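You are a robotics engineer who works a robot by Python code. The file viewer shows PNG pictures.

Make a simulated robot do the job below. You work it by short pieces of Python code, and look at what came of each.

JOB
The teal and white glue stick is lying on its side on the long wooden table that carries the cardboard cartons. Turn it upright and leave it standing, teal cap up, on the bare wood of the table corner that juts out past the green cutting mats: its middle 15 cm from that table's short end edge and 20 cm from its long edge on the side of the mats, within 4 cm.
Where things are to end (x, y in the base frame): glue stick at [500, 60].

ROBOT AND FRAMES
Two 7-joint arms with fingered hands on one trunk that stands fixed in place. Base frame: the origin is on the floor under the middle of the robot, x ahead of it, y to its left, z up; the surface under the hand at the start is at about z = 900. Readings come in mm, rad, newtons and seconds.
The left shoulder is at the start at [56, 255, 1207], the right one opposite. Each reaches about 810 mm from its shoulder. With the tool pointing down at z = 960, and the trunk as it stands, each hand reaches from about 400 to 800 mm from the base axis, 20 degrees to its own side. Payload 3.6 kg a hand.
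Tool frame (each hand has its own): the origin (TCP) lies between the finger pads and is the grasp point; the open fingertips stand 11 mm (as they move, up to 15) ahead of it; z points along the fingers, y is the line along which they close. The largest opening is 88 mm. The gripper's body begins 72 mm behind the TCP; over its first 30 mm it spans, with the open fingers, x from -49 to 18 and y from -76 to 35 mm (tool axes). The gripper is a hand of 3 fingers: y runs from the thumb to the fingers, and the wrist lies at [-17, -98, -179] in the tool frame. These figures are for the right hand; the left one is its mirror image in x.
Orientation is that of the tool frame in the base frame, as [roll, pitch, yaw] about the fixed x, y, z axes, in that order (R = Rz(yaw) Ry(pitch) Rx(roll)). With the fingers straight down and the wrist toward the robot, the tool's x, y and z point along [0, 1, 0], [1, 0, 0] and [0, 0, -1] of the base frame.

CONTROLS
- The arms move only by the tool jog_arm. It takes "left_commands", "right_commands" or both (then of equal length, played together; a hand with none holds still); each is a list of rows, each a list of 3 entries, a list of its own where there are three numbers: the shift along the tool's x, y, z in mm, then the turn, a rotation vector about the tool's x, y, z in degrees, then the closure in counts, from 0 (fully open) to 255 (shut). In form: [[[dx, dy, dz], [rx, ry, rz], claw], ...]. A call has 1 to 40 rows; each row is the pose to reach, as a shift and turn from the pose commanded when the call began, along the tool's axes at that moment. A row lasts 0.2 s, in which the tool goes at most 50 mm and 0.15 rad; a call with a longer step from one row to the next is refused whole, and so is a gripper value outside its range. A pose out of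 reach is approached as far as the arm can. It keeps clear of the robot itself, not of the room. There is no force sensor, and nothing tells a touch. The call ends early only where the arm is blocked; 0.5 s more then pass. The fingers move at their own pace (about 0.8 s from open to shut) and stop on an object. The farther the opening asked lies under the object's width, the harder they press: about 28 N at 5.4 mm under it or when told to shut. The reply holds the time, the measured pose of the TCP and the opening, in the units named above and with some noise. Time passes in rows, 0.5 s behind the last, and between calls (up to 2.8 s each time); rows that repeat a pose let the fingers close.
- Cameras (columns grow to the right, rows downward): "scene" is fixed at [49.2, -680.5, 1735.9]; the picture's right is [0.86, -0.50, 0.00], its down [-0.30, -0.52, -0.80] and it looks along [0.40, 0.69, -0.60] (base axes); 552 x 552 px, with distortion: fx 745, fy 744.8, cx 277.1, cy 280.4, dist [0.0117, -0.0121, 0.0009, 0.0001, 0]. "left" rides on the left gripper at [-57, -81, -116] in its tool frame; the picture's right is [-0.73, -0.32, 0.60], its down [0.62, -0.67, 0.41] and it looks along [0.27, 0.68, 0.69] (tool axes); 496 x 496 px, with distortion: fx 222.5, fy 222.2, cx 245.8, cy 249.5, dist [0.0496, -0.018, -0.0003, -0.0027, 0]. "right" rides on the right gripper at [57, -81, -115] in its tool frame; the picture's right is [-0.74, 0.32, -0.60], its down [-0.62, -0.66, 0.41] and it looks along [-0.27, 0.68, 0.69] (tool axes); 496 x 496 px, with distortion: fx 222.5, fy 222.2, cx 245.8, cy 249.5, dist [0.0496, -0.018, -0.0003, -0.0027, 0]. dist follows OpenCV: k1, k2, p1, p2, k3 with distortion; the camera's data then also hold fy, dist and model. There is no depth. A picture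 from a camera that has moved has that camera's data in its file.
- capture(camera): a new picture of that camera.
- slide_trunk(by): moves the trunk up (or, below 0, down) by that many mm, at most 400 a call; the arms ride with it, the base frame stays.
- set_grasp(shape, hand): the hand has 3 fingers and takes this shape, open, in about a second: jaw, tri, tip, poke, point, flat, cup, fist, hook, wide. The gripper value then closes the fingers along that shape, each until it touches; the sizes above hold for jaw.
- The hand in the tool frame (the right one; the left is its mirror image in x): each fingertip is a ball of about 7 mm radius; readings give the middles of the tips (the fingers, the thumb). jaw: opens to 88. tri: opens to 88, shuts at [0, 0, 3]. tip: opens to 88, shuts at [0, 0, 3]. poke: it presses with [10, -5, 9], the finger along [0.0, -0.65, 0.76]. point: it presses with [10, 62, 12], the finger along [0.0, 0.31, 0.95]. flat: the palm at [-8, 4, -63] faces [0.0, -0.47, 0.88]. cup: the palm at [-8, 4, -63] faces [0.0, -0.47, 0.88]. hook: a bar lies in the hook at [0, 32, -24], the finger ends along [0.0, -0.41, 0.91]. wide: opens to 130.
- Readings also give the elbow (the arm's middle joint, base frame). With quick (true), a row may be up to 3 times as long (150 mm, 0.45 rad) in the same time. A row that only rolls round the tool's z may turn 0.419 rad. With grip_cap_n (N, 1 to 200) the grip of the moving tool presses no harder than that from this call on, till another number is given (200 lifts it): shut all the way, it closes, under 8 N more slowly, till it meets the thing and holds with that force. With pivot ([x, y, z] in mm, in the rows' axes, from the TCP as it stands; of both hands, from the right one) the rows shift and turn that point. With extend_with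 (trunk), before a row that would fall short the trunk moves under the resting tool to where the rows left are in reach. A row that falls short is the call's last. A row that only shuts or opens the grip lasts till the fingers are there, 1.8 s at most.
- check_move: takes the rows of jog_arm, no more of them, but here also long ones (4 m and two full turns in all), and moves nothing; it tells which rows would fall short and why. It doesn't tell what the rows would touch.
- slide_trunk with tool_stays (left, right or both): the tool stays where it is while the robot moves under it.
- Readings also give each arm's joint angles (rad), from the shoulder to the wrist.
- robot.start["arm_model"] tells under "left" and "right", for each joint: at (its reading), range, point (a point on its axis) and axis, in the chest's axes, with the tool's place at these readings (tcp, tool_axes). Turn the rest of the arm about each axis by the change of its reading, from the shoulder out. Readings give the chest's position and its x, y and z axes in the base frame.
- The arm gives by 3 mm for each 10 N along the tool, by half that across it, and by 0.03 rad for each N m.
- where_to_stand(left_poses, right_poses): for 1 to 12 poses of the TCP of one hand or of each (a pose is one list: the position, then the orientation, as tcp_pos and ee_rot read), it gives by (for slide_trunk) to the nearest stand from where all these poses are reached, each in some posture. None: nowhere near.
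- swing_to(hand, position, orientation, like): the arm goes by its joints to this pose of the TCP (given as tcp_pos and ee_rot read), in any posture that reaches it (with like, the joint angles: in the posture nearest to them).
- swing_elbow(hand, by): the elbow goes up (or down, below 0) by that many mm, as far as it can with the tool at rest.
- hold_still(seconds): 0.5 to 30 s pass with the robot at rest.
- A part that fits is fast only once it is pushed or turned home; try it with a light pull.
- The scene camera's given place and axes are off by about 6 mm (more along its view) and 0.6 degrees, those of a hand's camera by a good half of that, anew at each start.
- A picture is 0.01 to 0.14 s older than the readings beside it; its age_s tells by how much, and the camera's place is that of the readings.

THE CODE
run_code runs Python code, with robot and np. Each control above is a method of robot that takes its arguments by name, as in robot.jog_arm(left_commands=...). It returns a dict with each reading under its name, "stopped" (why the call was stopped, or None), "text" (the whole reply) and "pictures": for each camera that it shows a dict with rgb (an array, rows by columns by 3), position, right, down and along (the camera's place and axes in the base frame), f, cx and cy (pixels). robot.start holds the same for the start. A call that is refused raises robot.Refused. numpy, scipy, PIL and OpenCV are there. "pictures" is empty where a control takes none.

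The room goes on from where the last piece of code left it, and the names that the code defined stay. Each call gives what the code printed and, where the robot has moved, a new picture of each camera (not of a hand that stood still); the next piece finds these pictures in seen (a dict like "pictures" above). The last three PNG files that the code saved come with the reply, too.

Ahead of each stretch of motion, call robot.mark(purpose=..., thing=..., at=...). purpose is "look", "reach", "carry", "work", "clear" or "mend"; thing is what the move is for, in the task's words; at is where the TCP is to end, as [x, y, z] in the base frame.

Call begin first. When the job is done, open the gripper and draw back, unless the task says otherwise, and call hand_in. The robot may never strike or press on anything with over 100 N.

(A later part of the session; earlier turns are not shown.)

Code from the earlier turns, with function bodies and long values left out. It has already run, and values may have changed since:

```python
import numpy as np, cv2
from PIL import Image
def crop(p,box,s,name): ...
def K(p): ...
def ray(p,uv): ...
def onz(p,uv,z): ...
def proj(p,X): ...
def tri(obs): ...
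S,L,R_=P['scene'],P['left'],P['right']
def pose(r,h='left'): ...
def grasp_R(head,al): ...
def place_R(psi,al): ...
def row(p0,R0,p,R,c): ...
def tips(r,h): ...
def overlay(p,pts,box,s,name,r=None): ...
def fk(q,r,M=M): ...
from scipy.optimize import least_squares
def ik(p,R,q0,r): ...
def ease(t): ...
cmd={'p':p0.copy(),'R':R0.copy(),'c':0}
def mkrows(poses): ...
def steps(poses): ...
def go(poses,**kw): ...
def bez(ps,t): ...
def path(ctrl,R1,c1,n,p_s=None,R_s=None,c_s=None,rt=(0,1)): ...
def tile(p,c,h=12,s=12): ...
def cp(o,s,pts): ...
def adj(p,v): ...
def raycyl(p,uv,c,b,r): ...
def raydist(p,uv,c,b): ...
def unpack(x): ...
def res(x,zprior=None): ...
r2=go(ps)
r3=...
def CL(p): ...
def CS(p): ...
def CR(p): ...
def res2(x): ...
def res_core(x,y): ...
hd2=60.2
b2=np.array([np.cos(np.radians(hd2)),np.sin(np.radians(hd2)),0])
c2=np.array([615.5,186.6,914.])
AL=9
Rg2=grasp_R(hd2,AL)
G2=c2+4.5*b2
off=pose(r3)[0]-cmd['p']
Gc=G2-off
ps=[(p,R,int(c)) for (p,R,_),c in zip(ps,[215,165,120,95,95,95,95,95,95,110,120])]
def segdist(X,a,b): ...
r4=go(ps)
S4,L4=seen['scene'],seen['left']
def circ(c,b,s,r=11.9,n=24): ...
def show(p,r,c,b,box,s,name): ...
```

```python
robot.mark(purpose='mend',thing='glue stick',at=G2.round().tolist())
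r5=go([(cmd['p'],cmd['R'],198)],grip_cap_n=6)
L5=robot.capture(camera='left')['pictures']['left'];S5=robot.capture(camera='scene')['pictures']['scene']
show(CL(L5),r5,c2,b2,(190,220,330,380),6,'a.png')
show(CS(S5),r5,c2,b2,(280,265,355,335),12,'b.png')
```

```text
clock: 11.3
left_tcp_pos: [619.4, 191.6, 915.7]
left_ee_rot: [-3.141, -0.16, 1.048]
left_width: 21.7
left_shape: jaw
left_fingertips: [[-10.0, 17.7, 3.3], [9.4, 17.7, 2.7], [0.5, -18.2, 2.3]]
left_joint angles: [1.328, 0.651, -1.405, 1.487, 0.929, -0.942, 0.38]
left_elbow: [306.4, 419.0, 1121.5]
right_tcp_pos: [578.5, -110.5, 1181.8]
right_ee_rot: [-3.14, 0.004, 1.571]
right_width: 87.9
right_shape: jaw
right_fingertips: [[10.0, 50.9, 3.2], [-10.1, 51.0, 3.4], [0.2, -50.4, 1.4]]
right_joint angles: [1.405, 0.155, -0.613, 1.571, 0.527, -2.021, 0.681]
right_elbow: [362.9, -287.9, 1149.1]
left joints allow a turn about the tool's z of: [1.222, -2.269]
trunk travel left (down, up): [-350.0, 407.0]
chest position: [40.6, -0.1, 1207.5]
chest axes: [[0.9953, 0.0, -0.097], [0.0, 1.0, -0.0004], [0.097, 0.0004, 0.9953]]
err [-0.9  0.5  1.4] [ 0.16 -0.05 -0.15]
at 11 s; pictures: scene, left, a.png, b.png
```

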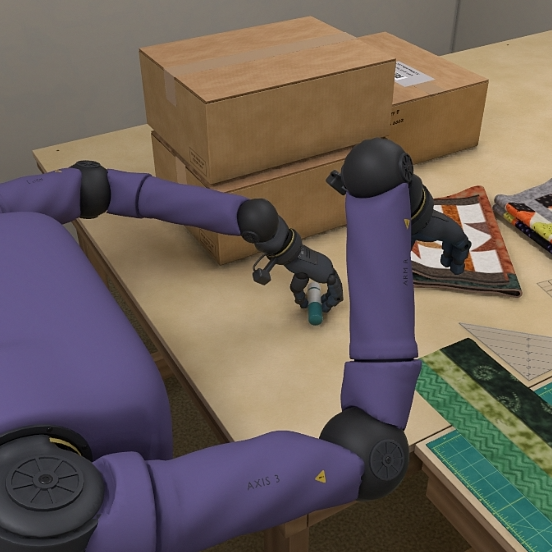

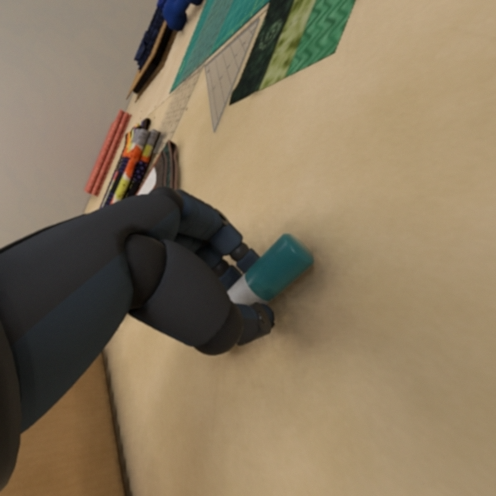

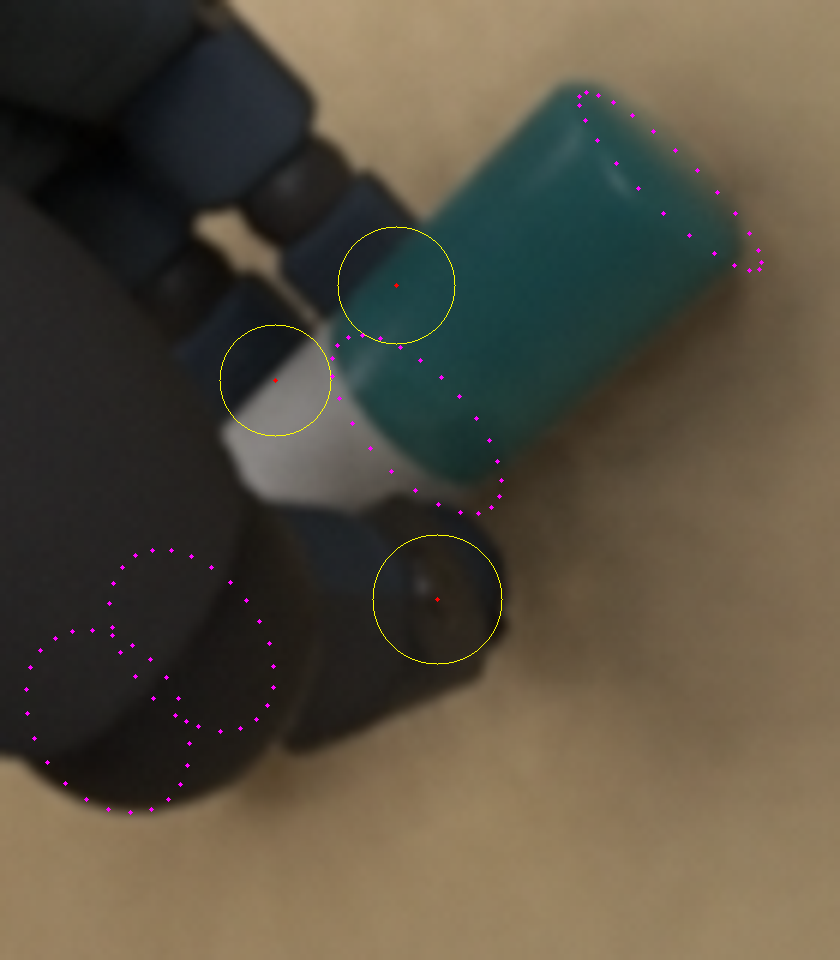

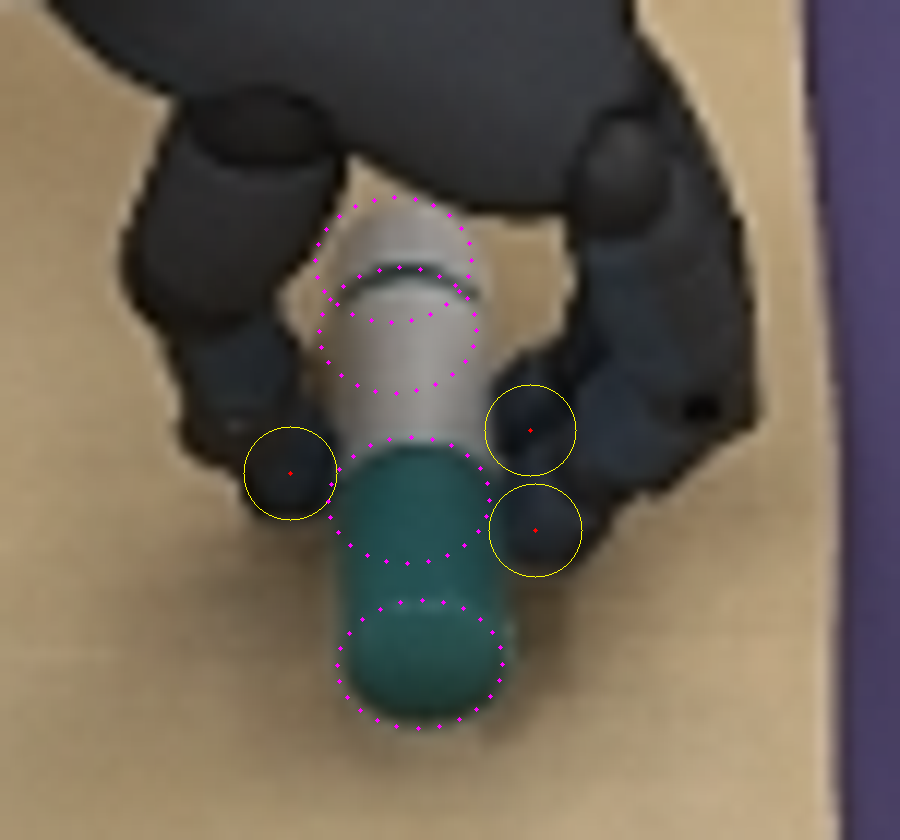

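```python
p5,R5=pose(r5)
cap_t=R5.T@(c2+np.array([0.866,-0.5,0])*1.3-p5);b_t=R5.T@b2;print('stick in tool',cap_t.round(1),b_t.round(3))
base_t=cap_t+59*b_t;print(base_t)
for psi in (-70,-80,-90):
    Rp=place_R(psi,AL)
    H=np.array([500,60,902+22.])-Rp@base_t
    ps=path([cmd['p']+[0,0,110],H+[15,15,70],H],Rp,198,23,rt=(0.1,0.97))
    q=np.array(r5['left_joint angles']);low=[]
    for p,R,c in ps:
        q=ik(p,R,q,r5);low.append(round(min((p+R@base_t)[2]-12*np.sqrt(max(0,1-(R@b_t)[2]**2)),(p+R@(cap_t-38*b_t))[2]-12)-902))
    print(psi,H.round(),q.round(2),fk(q,r5)[2][[3,5]].round().tolist(),low,np.max(steps(ps),0))
    print(robot.check_move(left_commands=mkrows(ps))['text'])
```

```text
stick in tool [-6.5  0.4  0.7] [ 0.987 -0.003  0.159]
[51.77509659  0.26480089 10.07727655]
-70 [499.  62. 977.] [ 0.26  0.46 -0.59  2.03  0.11 -0.46  1.84] [[127.0, 376.0, 927.0], [346.0, 197.0, 988.0]] [0, 4, 11, 20, 29, 38, 47, 54, 60, 65, 67, 67, 66, 63, 58, 53, 47, 41, 35, 30, 26, 23, 22] [17.7    0.137]
every row is in reach
left fingertips at the last pose, as now bent (base frame): [[516.0, 64.0, 987.0], [515.0, 67.0, 968.0], [481.0, 54.0, 978.0]]
-80 [499.  62. 977.] [ 0.39  0.59 -0.68  1.95  0.53 -0.32  1.6 ] [[156.0, 412.0, 955.0], [372.0, 221.0, 988.0]] [0, 4, 11, 20, 29, 38, 46, 54, 60, 65, 67, 67, 66, 63, 58, 53, 47, 41, 35, 30, 26, 23, 22] [17.6    0.132]
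every row is in reach
left fingertips at the last pose, as now bent (base frame): [[516.0, 61.0, 987.0], [516.0, 64.0, 968.0], [480.0, 57.0, 978.0]]
-90 [500.  62. 977.] [ 0.67  0.76 -1.    1.85  1.16 -0.11  1.19] [[203.0, 450.0, 1011.0], [402.0, 241.0, 988.0]] [0, 4, 11, 20, 29, 38, 46, 54, 60, 64, 67, 67, 66, 63, 58, 53, 47, 41, 35, 30, 26, 23, 22] [17.6    0.128]
every row is in reach
left fingertips at the last pose, as now bent (base frame): [[516.0, 58.0, 987.0], [516.0, 61.0, 968.0], [480.0, 60.0, 978.0]]
at 11 s; pictures: scene
```

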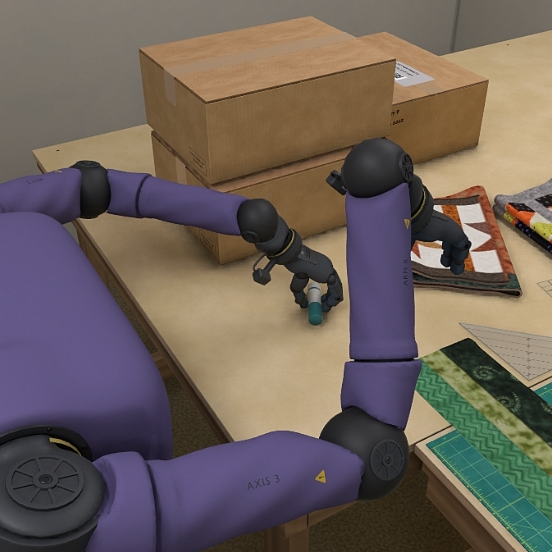

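```python
Rp=place_R(-70,AL)
H=np.array([500,60,902+22.])-Rp@base_t
ps=path([cmd['p']+[0,0,110],H+[15,15,70],H],Rp,198,23,rt=(0.1,0.97))
robot.mark(purpose='carry',thing='glue stick',at=H.round().tolist())
r6=go(ps)
```

```text
clock: 16.3
left_tcp_pos: [497.9, 62.9, 977.8]
left_ee_rot: [-3.14, 1.411, 1.917]
left_width: 21.2
left_shape: jaw
left_fingertips: [[-10.2, 18.9, 4.4], [9.6, 18.4, 4.4], [0.5, -18.2, 2.3]]
left_joint angles: [0.279, 0.494, -0.627, 2.047, 0.052, -0.466, 1.932]
left_elbow: [131.7, 387.4, 933.9]
right_tcp_pos: [578.5, -110.7, 1181.8]
right_ee_rot: [-3.14, 0.004, 1.571]
right_width: 87.9
right_shape: jaw
right_fingertips: [[10.0, 50.9, 3.2], [-10.1, 51.0, 3.4], [0.2, -50.4, 1.4]]
right_joint angles: [1.403, 0.155, -0.613, 1.567, 0.527, -2.016, 0.679]
right_elbow: [362.9, -287.9, 1149.1]
left joints allow a turn about the tool's z of: [5.76, -2.269]
trunk travel left (down, up): [-350.0, 407.0]
chest position: [39.8, 1.4, 1208.1]
chest axes: [[0.9954, 0.0, -0.0959], [0.0, 1.0, -0.0003], [0.0959, 0.0003, 0.9954]]
err [-1.2  1.2  1.1] [ 0.14  0.07 -0.25]
at 16 s; pictures: scene, left
```

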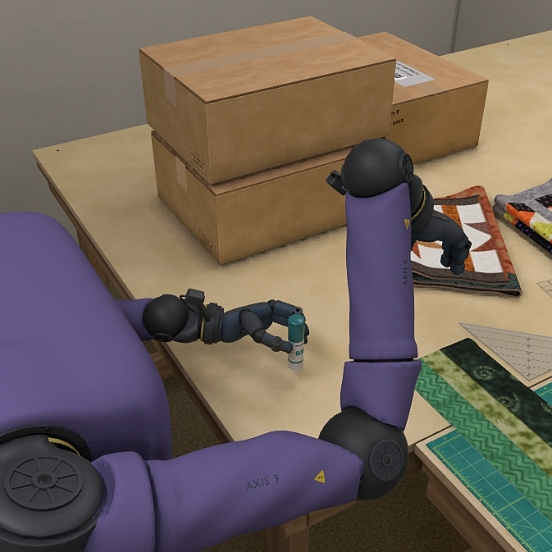

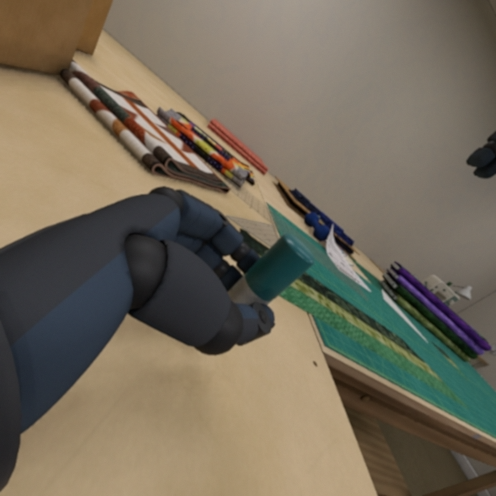

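```python
S6,L6=seen['scene'],seen['left'];p6,R6=pose(r6)
c6=p6+R6@cap_t;b6=R6@b_t;print(c6,b6)
show(CL(L6),r6,c6,b6,(200,220,330,350),7,'a.png')
show(CS(S6),r6,c6,b6,(265,300,330,385),12,'b.png')
Image.fromarray(np.hstack([np.array(Image.fromarray(L6['rgb']).crop((220,220,330,330)).resize((880,880),Image.BICUBIC)),np.array(Image.fromarray(S6['rgb']).crop((275,302,320,382)).resize((495,880),Image.BICUBIC))])).save('c.png')
```

```text
[498.86859304  61.44309794 984.08076027] [-0.00261039 -0.00115527 -0.99999593]
at 16 s; pictures: a.png, b.png, c.png
```

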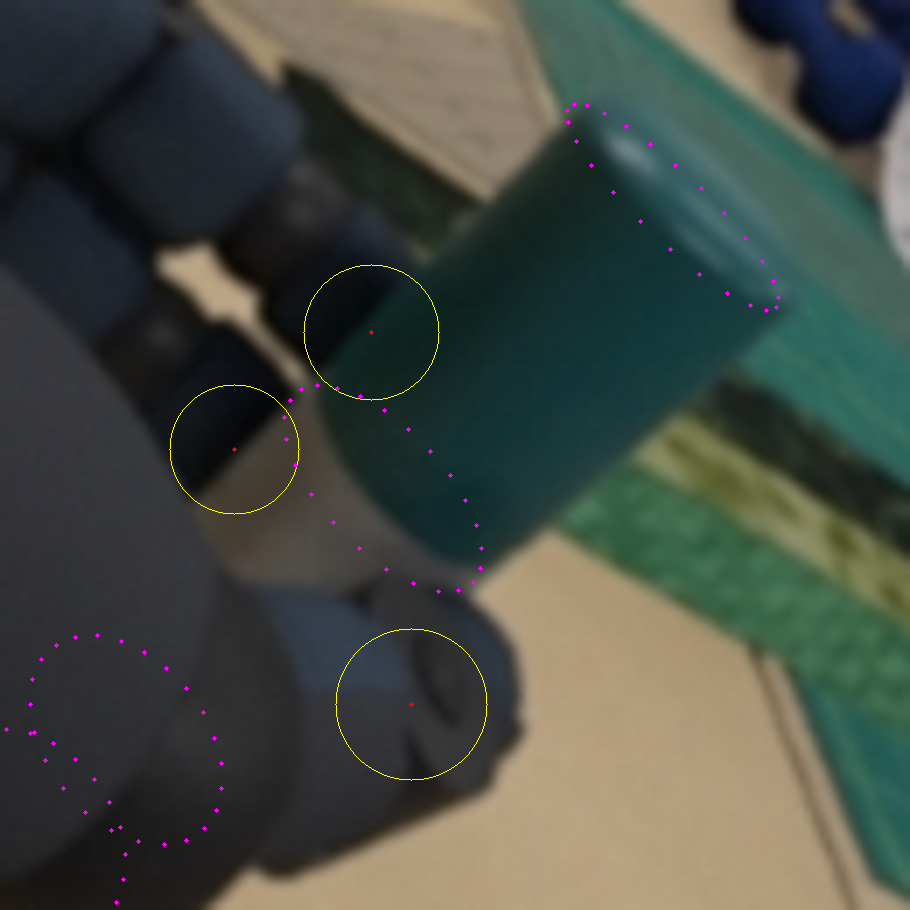

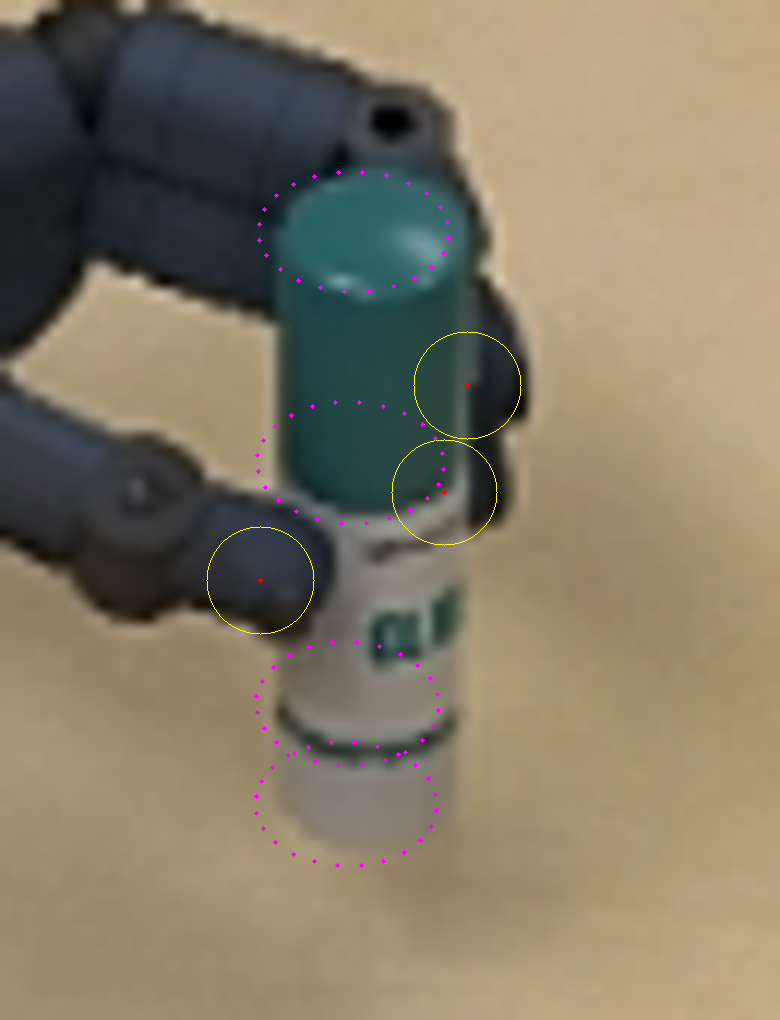

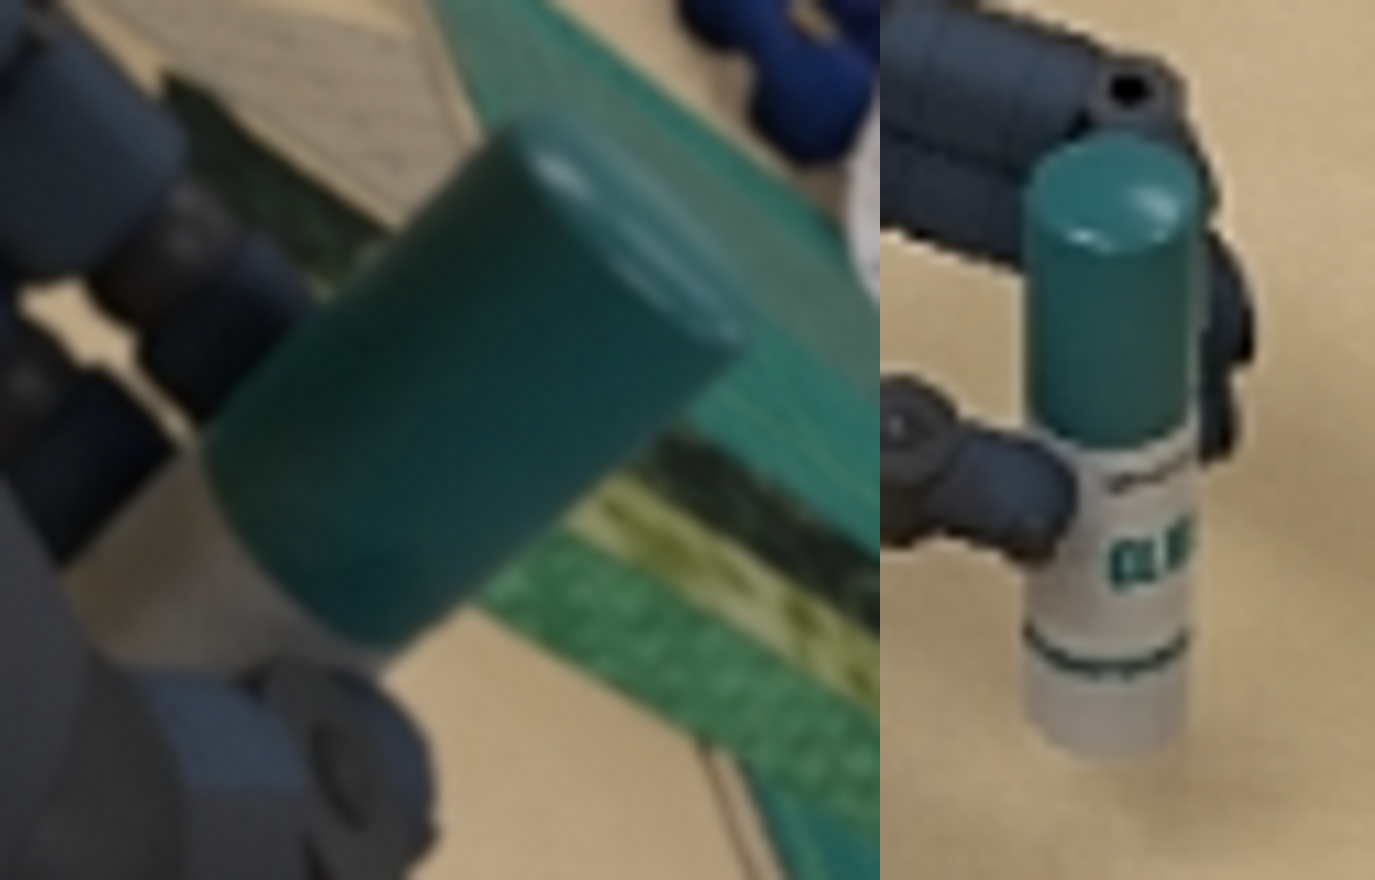

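```python
silL=cp((220,220),8,[(500,133),(400,228),(320,305),(205,425),(90,545),(735,357),(640,440),(560,515),(470,598),(395,660)])
silS=cp((275,302),11,[(1024-880,200),(1025-880,330),(1026-880,410),(1024-880,620),(1202-880,200),(1198-880,400),(1196-880,520),(1190-880,640)])
cbL=cp((220,220),8,[(215,500),(270,585),(345,640)]);cbS=cp((275,302),11,[(1110-880,452)]);rgS=cp((275,302),11,[(1108-880,668)])
l6,s6=CL(L6),CS(S6)
def f(x):
    c=x[:3];b=np.array([x[3],x[4],-1.]);b/=np.linalg.norm(b);o=[]
    for uv in silL:o.append((raydist(l6,uv,c,b)-x[5])/.4)
    for uv in cbL:o.append(raycyl(l6,uv,c,b,x[5])/.5)
    cs_=c+x[6:9]
    for uv in silS:o.append((raydist(s6,uv,cs_,b)-x[5])/.5)
    o.append(raycyl(s6,cbS[0],cs_,b,x[5])/.8);o.append((raycyl(s6,rgS[0],cs_,b,x[5])-41.3)/1.)
    return np.r_[o,x[6:9]/1.5,(x[5]-11.8)/.2]
s=least_squares(f,np.r_[c6,0,0,11.8,0,0,0]);sd=np.sqrt(np.diag(np.linalg.inv(s.jac.T@s.jac)))
print(s.x.round(2),np.degrees(s.x[3:5]).round(1),np.degrees(sd[3:5]).round(1),2*s.cost)
lean=np.degrees(np.hypot(*s.x[3:5]))
if lean<2.5:
    D=cmd['p']+[0,0,-(s.x[2]-59-902)-1.0];print('down by',cmd['p'][2]-D[2])
    robot.mark(purpose='carry',thing='glue stick',at=D.round().tolist())
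    r7=go(path([D+[0,0,4],D],cmd['R'],198,6))
```

```text
[ 5.0014e+02  6.0110e+01  9.8706e+02  1.0000e-02  1.0000e-02  1.2020e+01
  6.7000e-01 -8.6000e-01 -5.0000e-01] [0.3 0.5] [0.4 0.4] 6.130299984742067
down by 27.059875007264964
clock: 17.7
left_tcp_pos: [497.2, 61.7, 952.4]
left_ee_rot: [3.132, 1.41, 1.905]
left_width: 21.1
left_shape: jaw
left_fingertips: [[-10.5, 18.0, 2.8], [10.0, 17.9, 2.7], [1.7, -17.8, 1.7]]
left_joint angles: [0.239, 0.469, -0.623, 1.981, 0.026, -0.382, 1.915]
left_elbow: [118.9, 377.8, 928.3]
right_tcp_pos: [578.4, -110.6, 1181.8]
right_ee_rot: [-3.14, 0.004, 1.571]
right_width: 87.9
right_shape: jaw
right_fingertips: [[10.0, 50.9, 3.2], [-10.1, 51.0, 3.4], [0.2, -50.4, 1.4]]
right_joint angles: [1.403, 0.155, -0.613, 1.567, 0.527, -2.016, 0.679]
right_elbow: [362.9, -287.9, 1149.1]
left joints allow a turn about the tool's z of: [5.76, -2.443]
trunk travel left (down, up): [-350.0, 407.0]
chest position: [39.8, 1.4, 1208.1]
chest axes: [[0.9954, 0.0, -0.0958], [0.0, 1.0, -0.0003], [0.0958, 0.0003, 0.9954]]
err [-1.9  0.   2.7] [ 0.23 -0.01 -0.31]
at 18 s; pictures: scene, left
```

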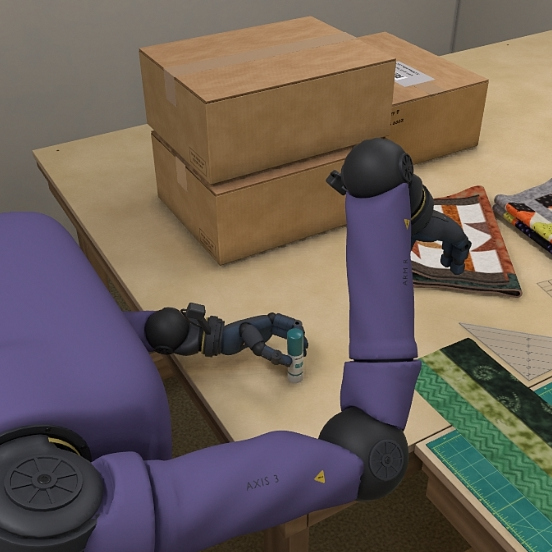

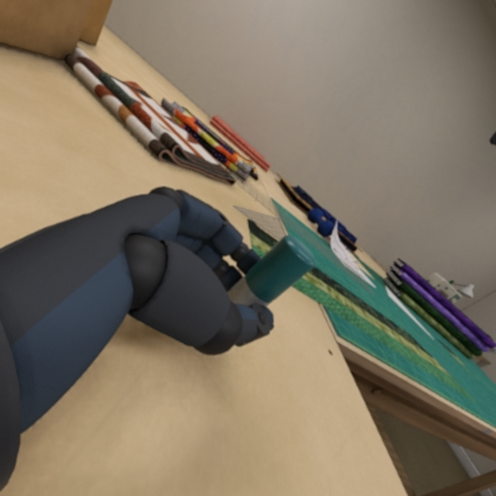

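```python
S7,L7=seen['scene'],seen['left']
def cr(p,box,s): return np.array(Image.fromarray(p['rgb']).crop(box).resize(((box[2]-box[0])*s,(box[3]-box[1])*s),Image.BICUBIC))
Image.fromarray(np.hstack([cr(L6,(225,225,325,345),7),cr(L7,(225,225,325,345),7)])).save('a.png')
Image.fromarray(np.hstack([cr(S6,(270,305,325,400),10),cr(S7,(270,305,325,400),10)])).save('b.png')
crop(S7,(130,280,330,410),5,'c.png')
```

```text
at 18 s; pictures: a.png, b.png, c.png
```

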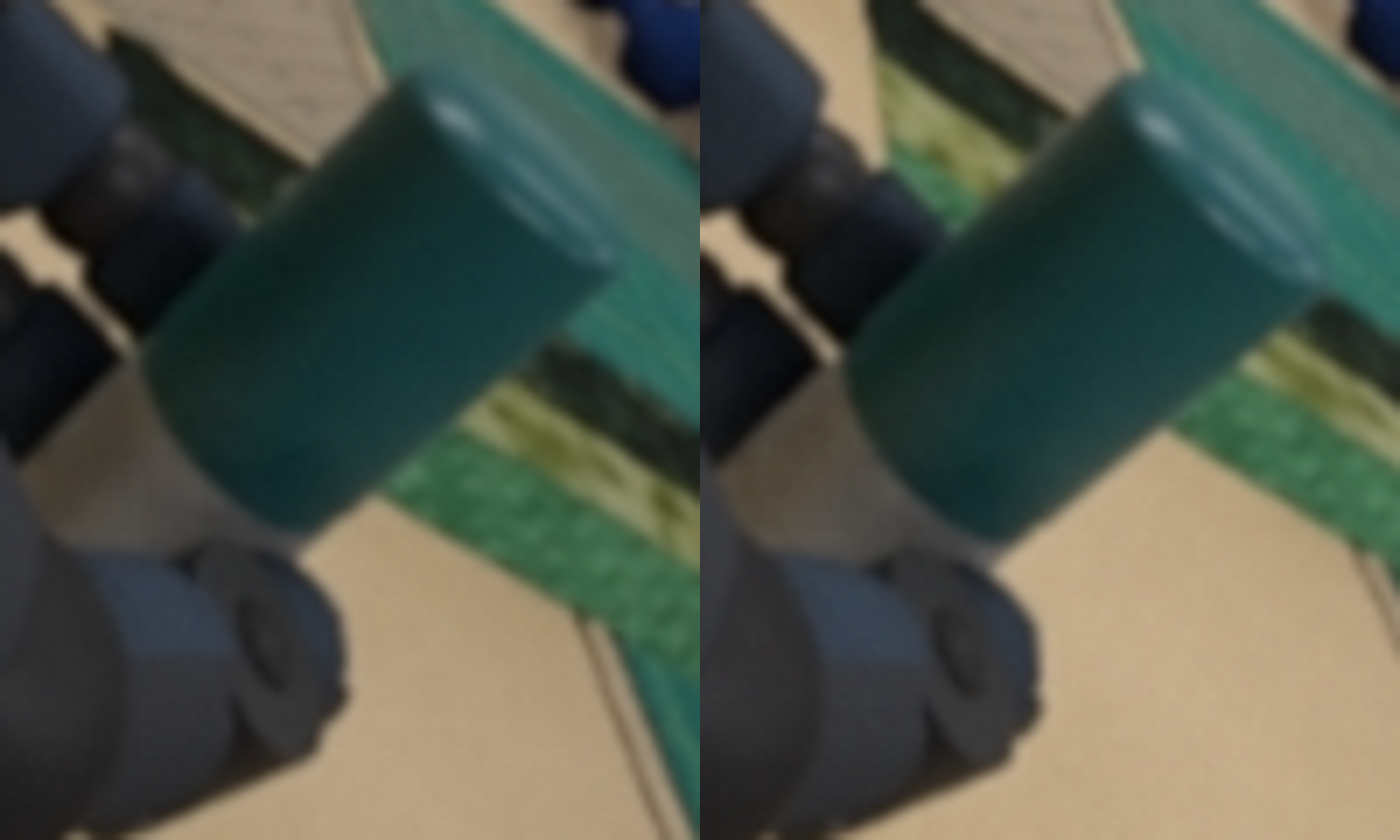

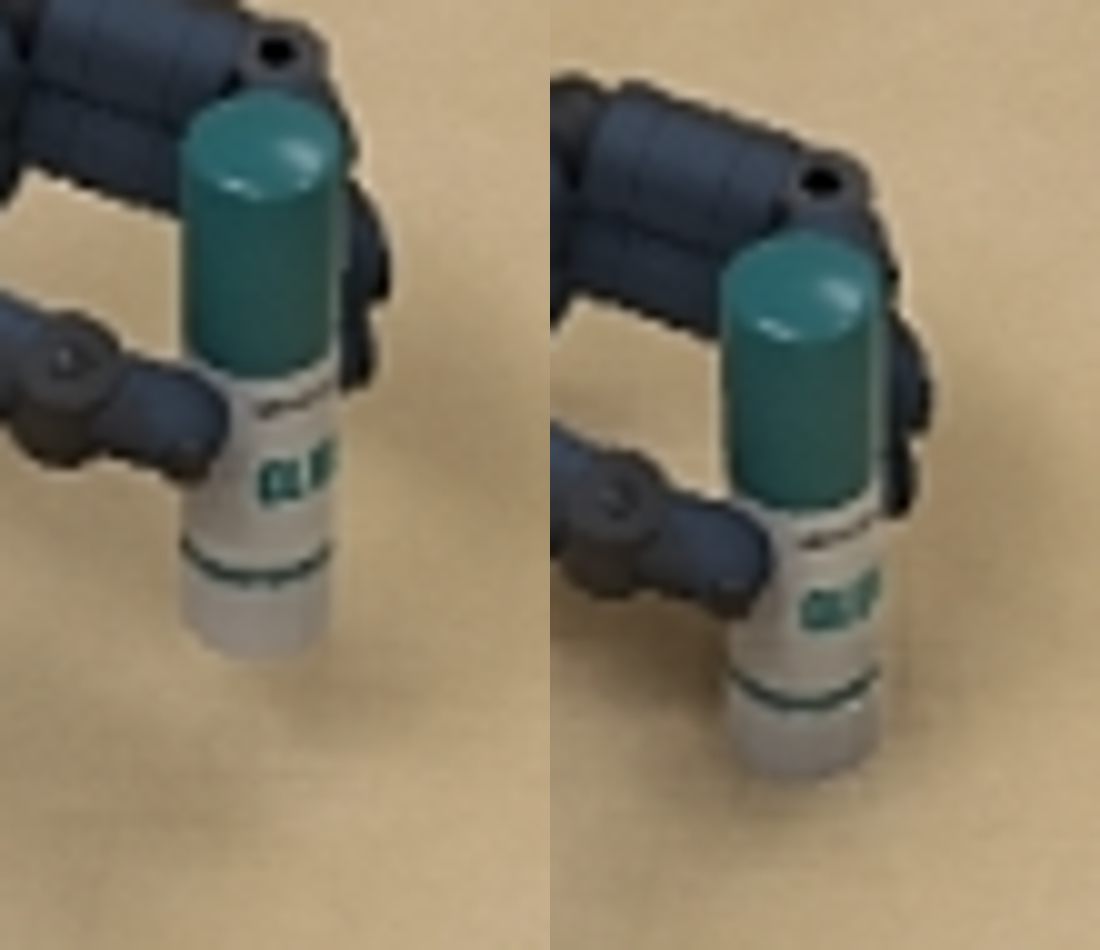

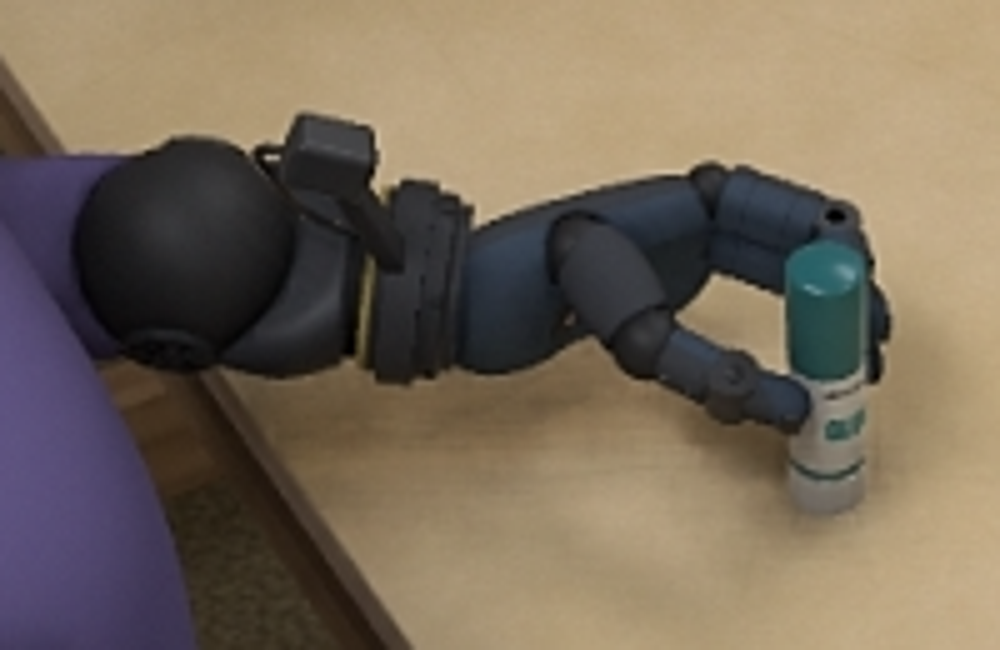

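```python
n=np.array([np.cos(np.radians(-70)),np.sin(np.radians(-70)),0]);P0=cmd['p'].copy()
E=P0-95*n+[0,0,95]
back=path([P0-70*n+[0,0,12],E-[0,0,45],E],cmd['R'],0,9,c_s=90)
back=[(p,R,c) for (p,R,_),c in zip(back,[60,30,0,0,0,0,0,0,0])]
ps=[(P0,cmd['R'],168),(P0,cmd['R'],90)]+back
print(steps(ps));chk=robot.check_move(left_commands=mkrows(ps))['text'];print(chk)
if chk.startswith('every row'):
    robot.mark(purpose='clear',thing='glue stick',at=E.round().tolist())
    r8=go(ps)
```

```text
[(0.0, 0.0), (0.0, 0.0), (6.3, 0.0), (17.0, 0.0), (23.2, 0.0), (24.6, 0.0), (23.3, 0.0), (20.9, 0.0), (17.1, 0.0), (11.5, 0.0), (4.1, 0.0)]
every row is in reach
left fingertips at the last pose, as now bent (base frame): [[484.0, 153.0, 1056.0], [483.0, 156.0, 1036.0], [449.0, 143.0, 1045.0]]
clock: 21.5
left_tcp_pos: [466.1, 150.8, 1045.0]
left_ee_rot: [-3.14, 1.408, 1.916]
left_width: 82.1
left_shape: jaw
left_fingertips: [[-9.8, 51.1, 3.9], [9.3, 51.6, 3.6], [0.4, -52.1, 0.4]]
left_joint angles: [0.215, 0.866, -0.452, 2.314, 0.248, -0.489, 2.066]
left_elbow: [108.7, 483.6, 997.2]
right_tcp_pos: [578.4, -110.2, 1181.9]
right_ee_rot: [-3.14, 0.004, 1.571]
right_width: 87.9
right_shape: jaw
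right_fingertips: [[10.0, 50.9, 3.2], [-10.1, 51.0, 3.4], [0.2, -50.4, 1.4]]
right_joint angles: [1.405, 0.155, -0.613, 1.567, 0.527, -2.018, 0.679]
right_elbow: [363.0, -286.2, 1149.3]
left joints allow a turn about the tool's z of: [6.283, -2.967]
trunk travel left (down, up): [-350.0, 407.0]
chest position: [40.2, 0.6, 1207.2]
chest axes: [[0.9954, 0.0, -0.0962], [0.0, 1.0, -0.0007], [0.0962, 0.0007, 0.9954]]
err [-0.5 -0.1  0.3] [ 0.3   0.13 -0.31]
at 22 s; pictures: scene, left
```

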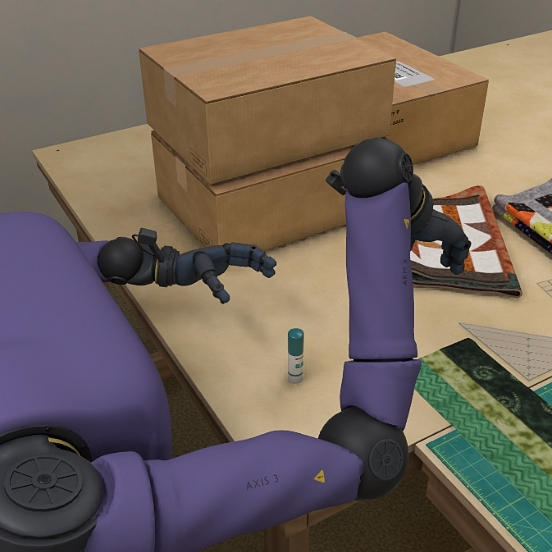

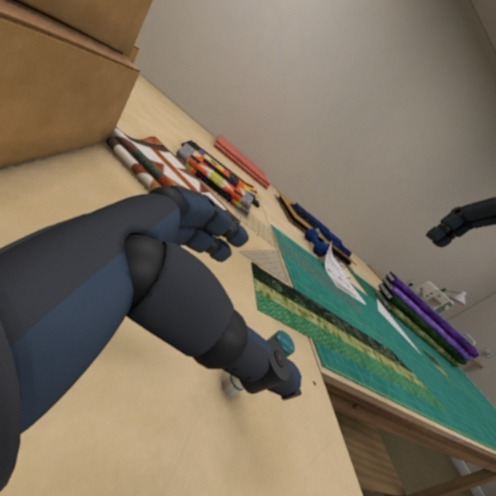

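```python
S8=robot.capture(camera='scene')['pictures']['scene'];L8=robot.capture(camera='left')['pictures']['left']
show(CS(S8),r8,np.array([500,60,961.]),np.array([0,0,-1.]),(270,315,325,395),10,'a.png')
top=tri([(CS(S8),(295.5,333.5)),(CL(L8),(284,342))]);print('top',top)
B=onz(CS(S8),(295.3,378),902);print('base',B.round(1))
e1=[onz(CL(L),uv,902) for uv in [(200,491),(495,338)]];e2=[onz(CR(R_),uv,902) for uv in [(67,495),(177,315.4)]]
def dl(X,e): d=(e[1]-e[0])[:2];w=(X-e[0])[:2];return abs(d[0]*w[1]-d[1]*w[0])/np.linalg.norm(d)
print('to end edge',dl(top[0],e1).round(),'to long edge',dl(top[0],e2).round())
Image.fromarray(np.hstack([S['rgb'],S8['rgb']])).save('b.png')
```

```text
top (array([500.4306969 ,  59.32198323, 993.4387205 ]), [np.float64(0.5205842259502595), np.float64(0.5205842259500867)])
base [500.6  57.9 902. ]
to end edge 143.0 to long edge 204.0
at 22 s; pictures: a.png, b.png
```

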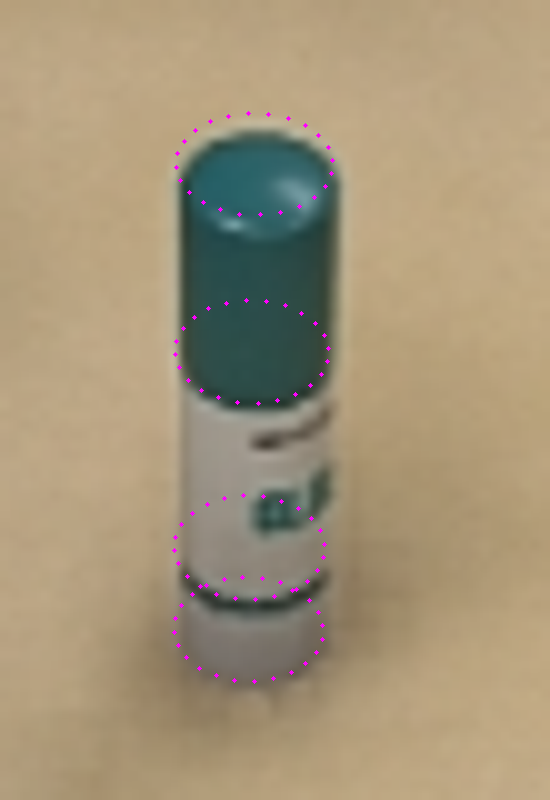

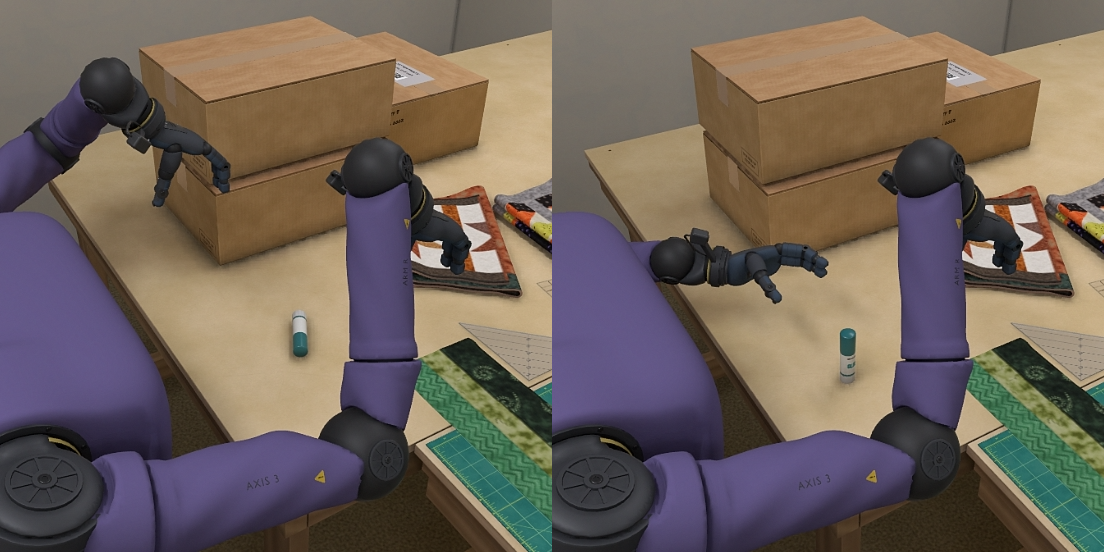

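Request:
hand_in()

```text
Handed in.
```

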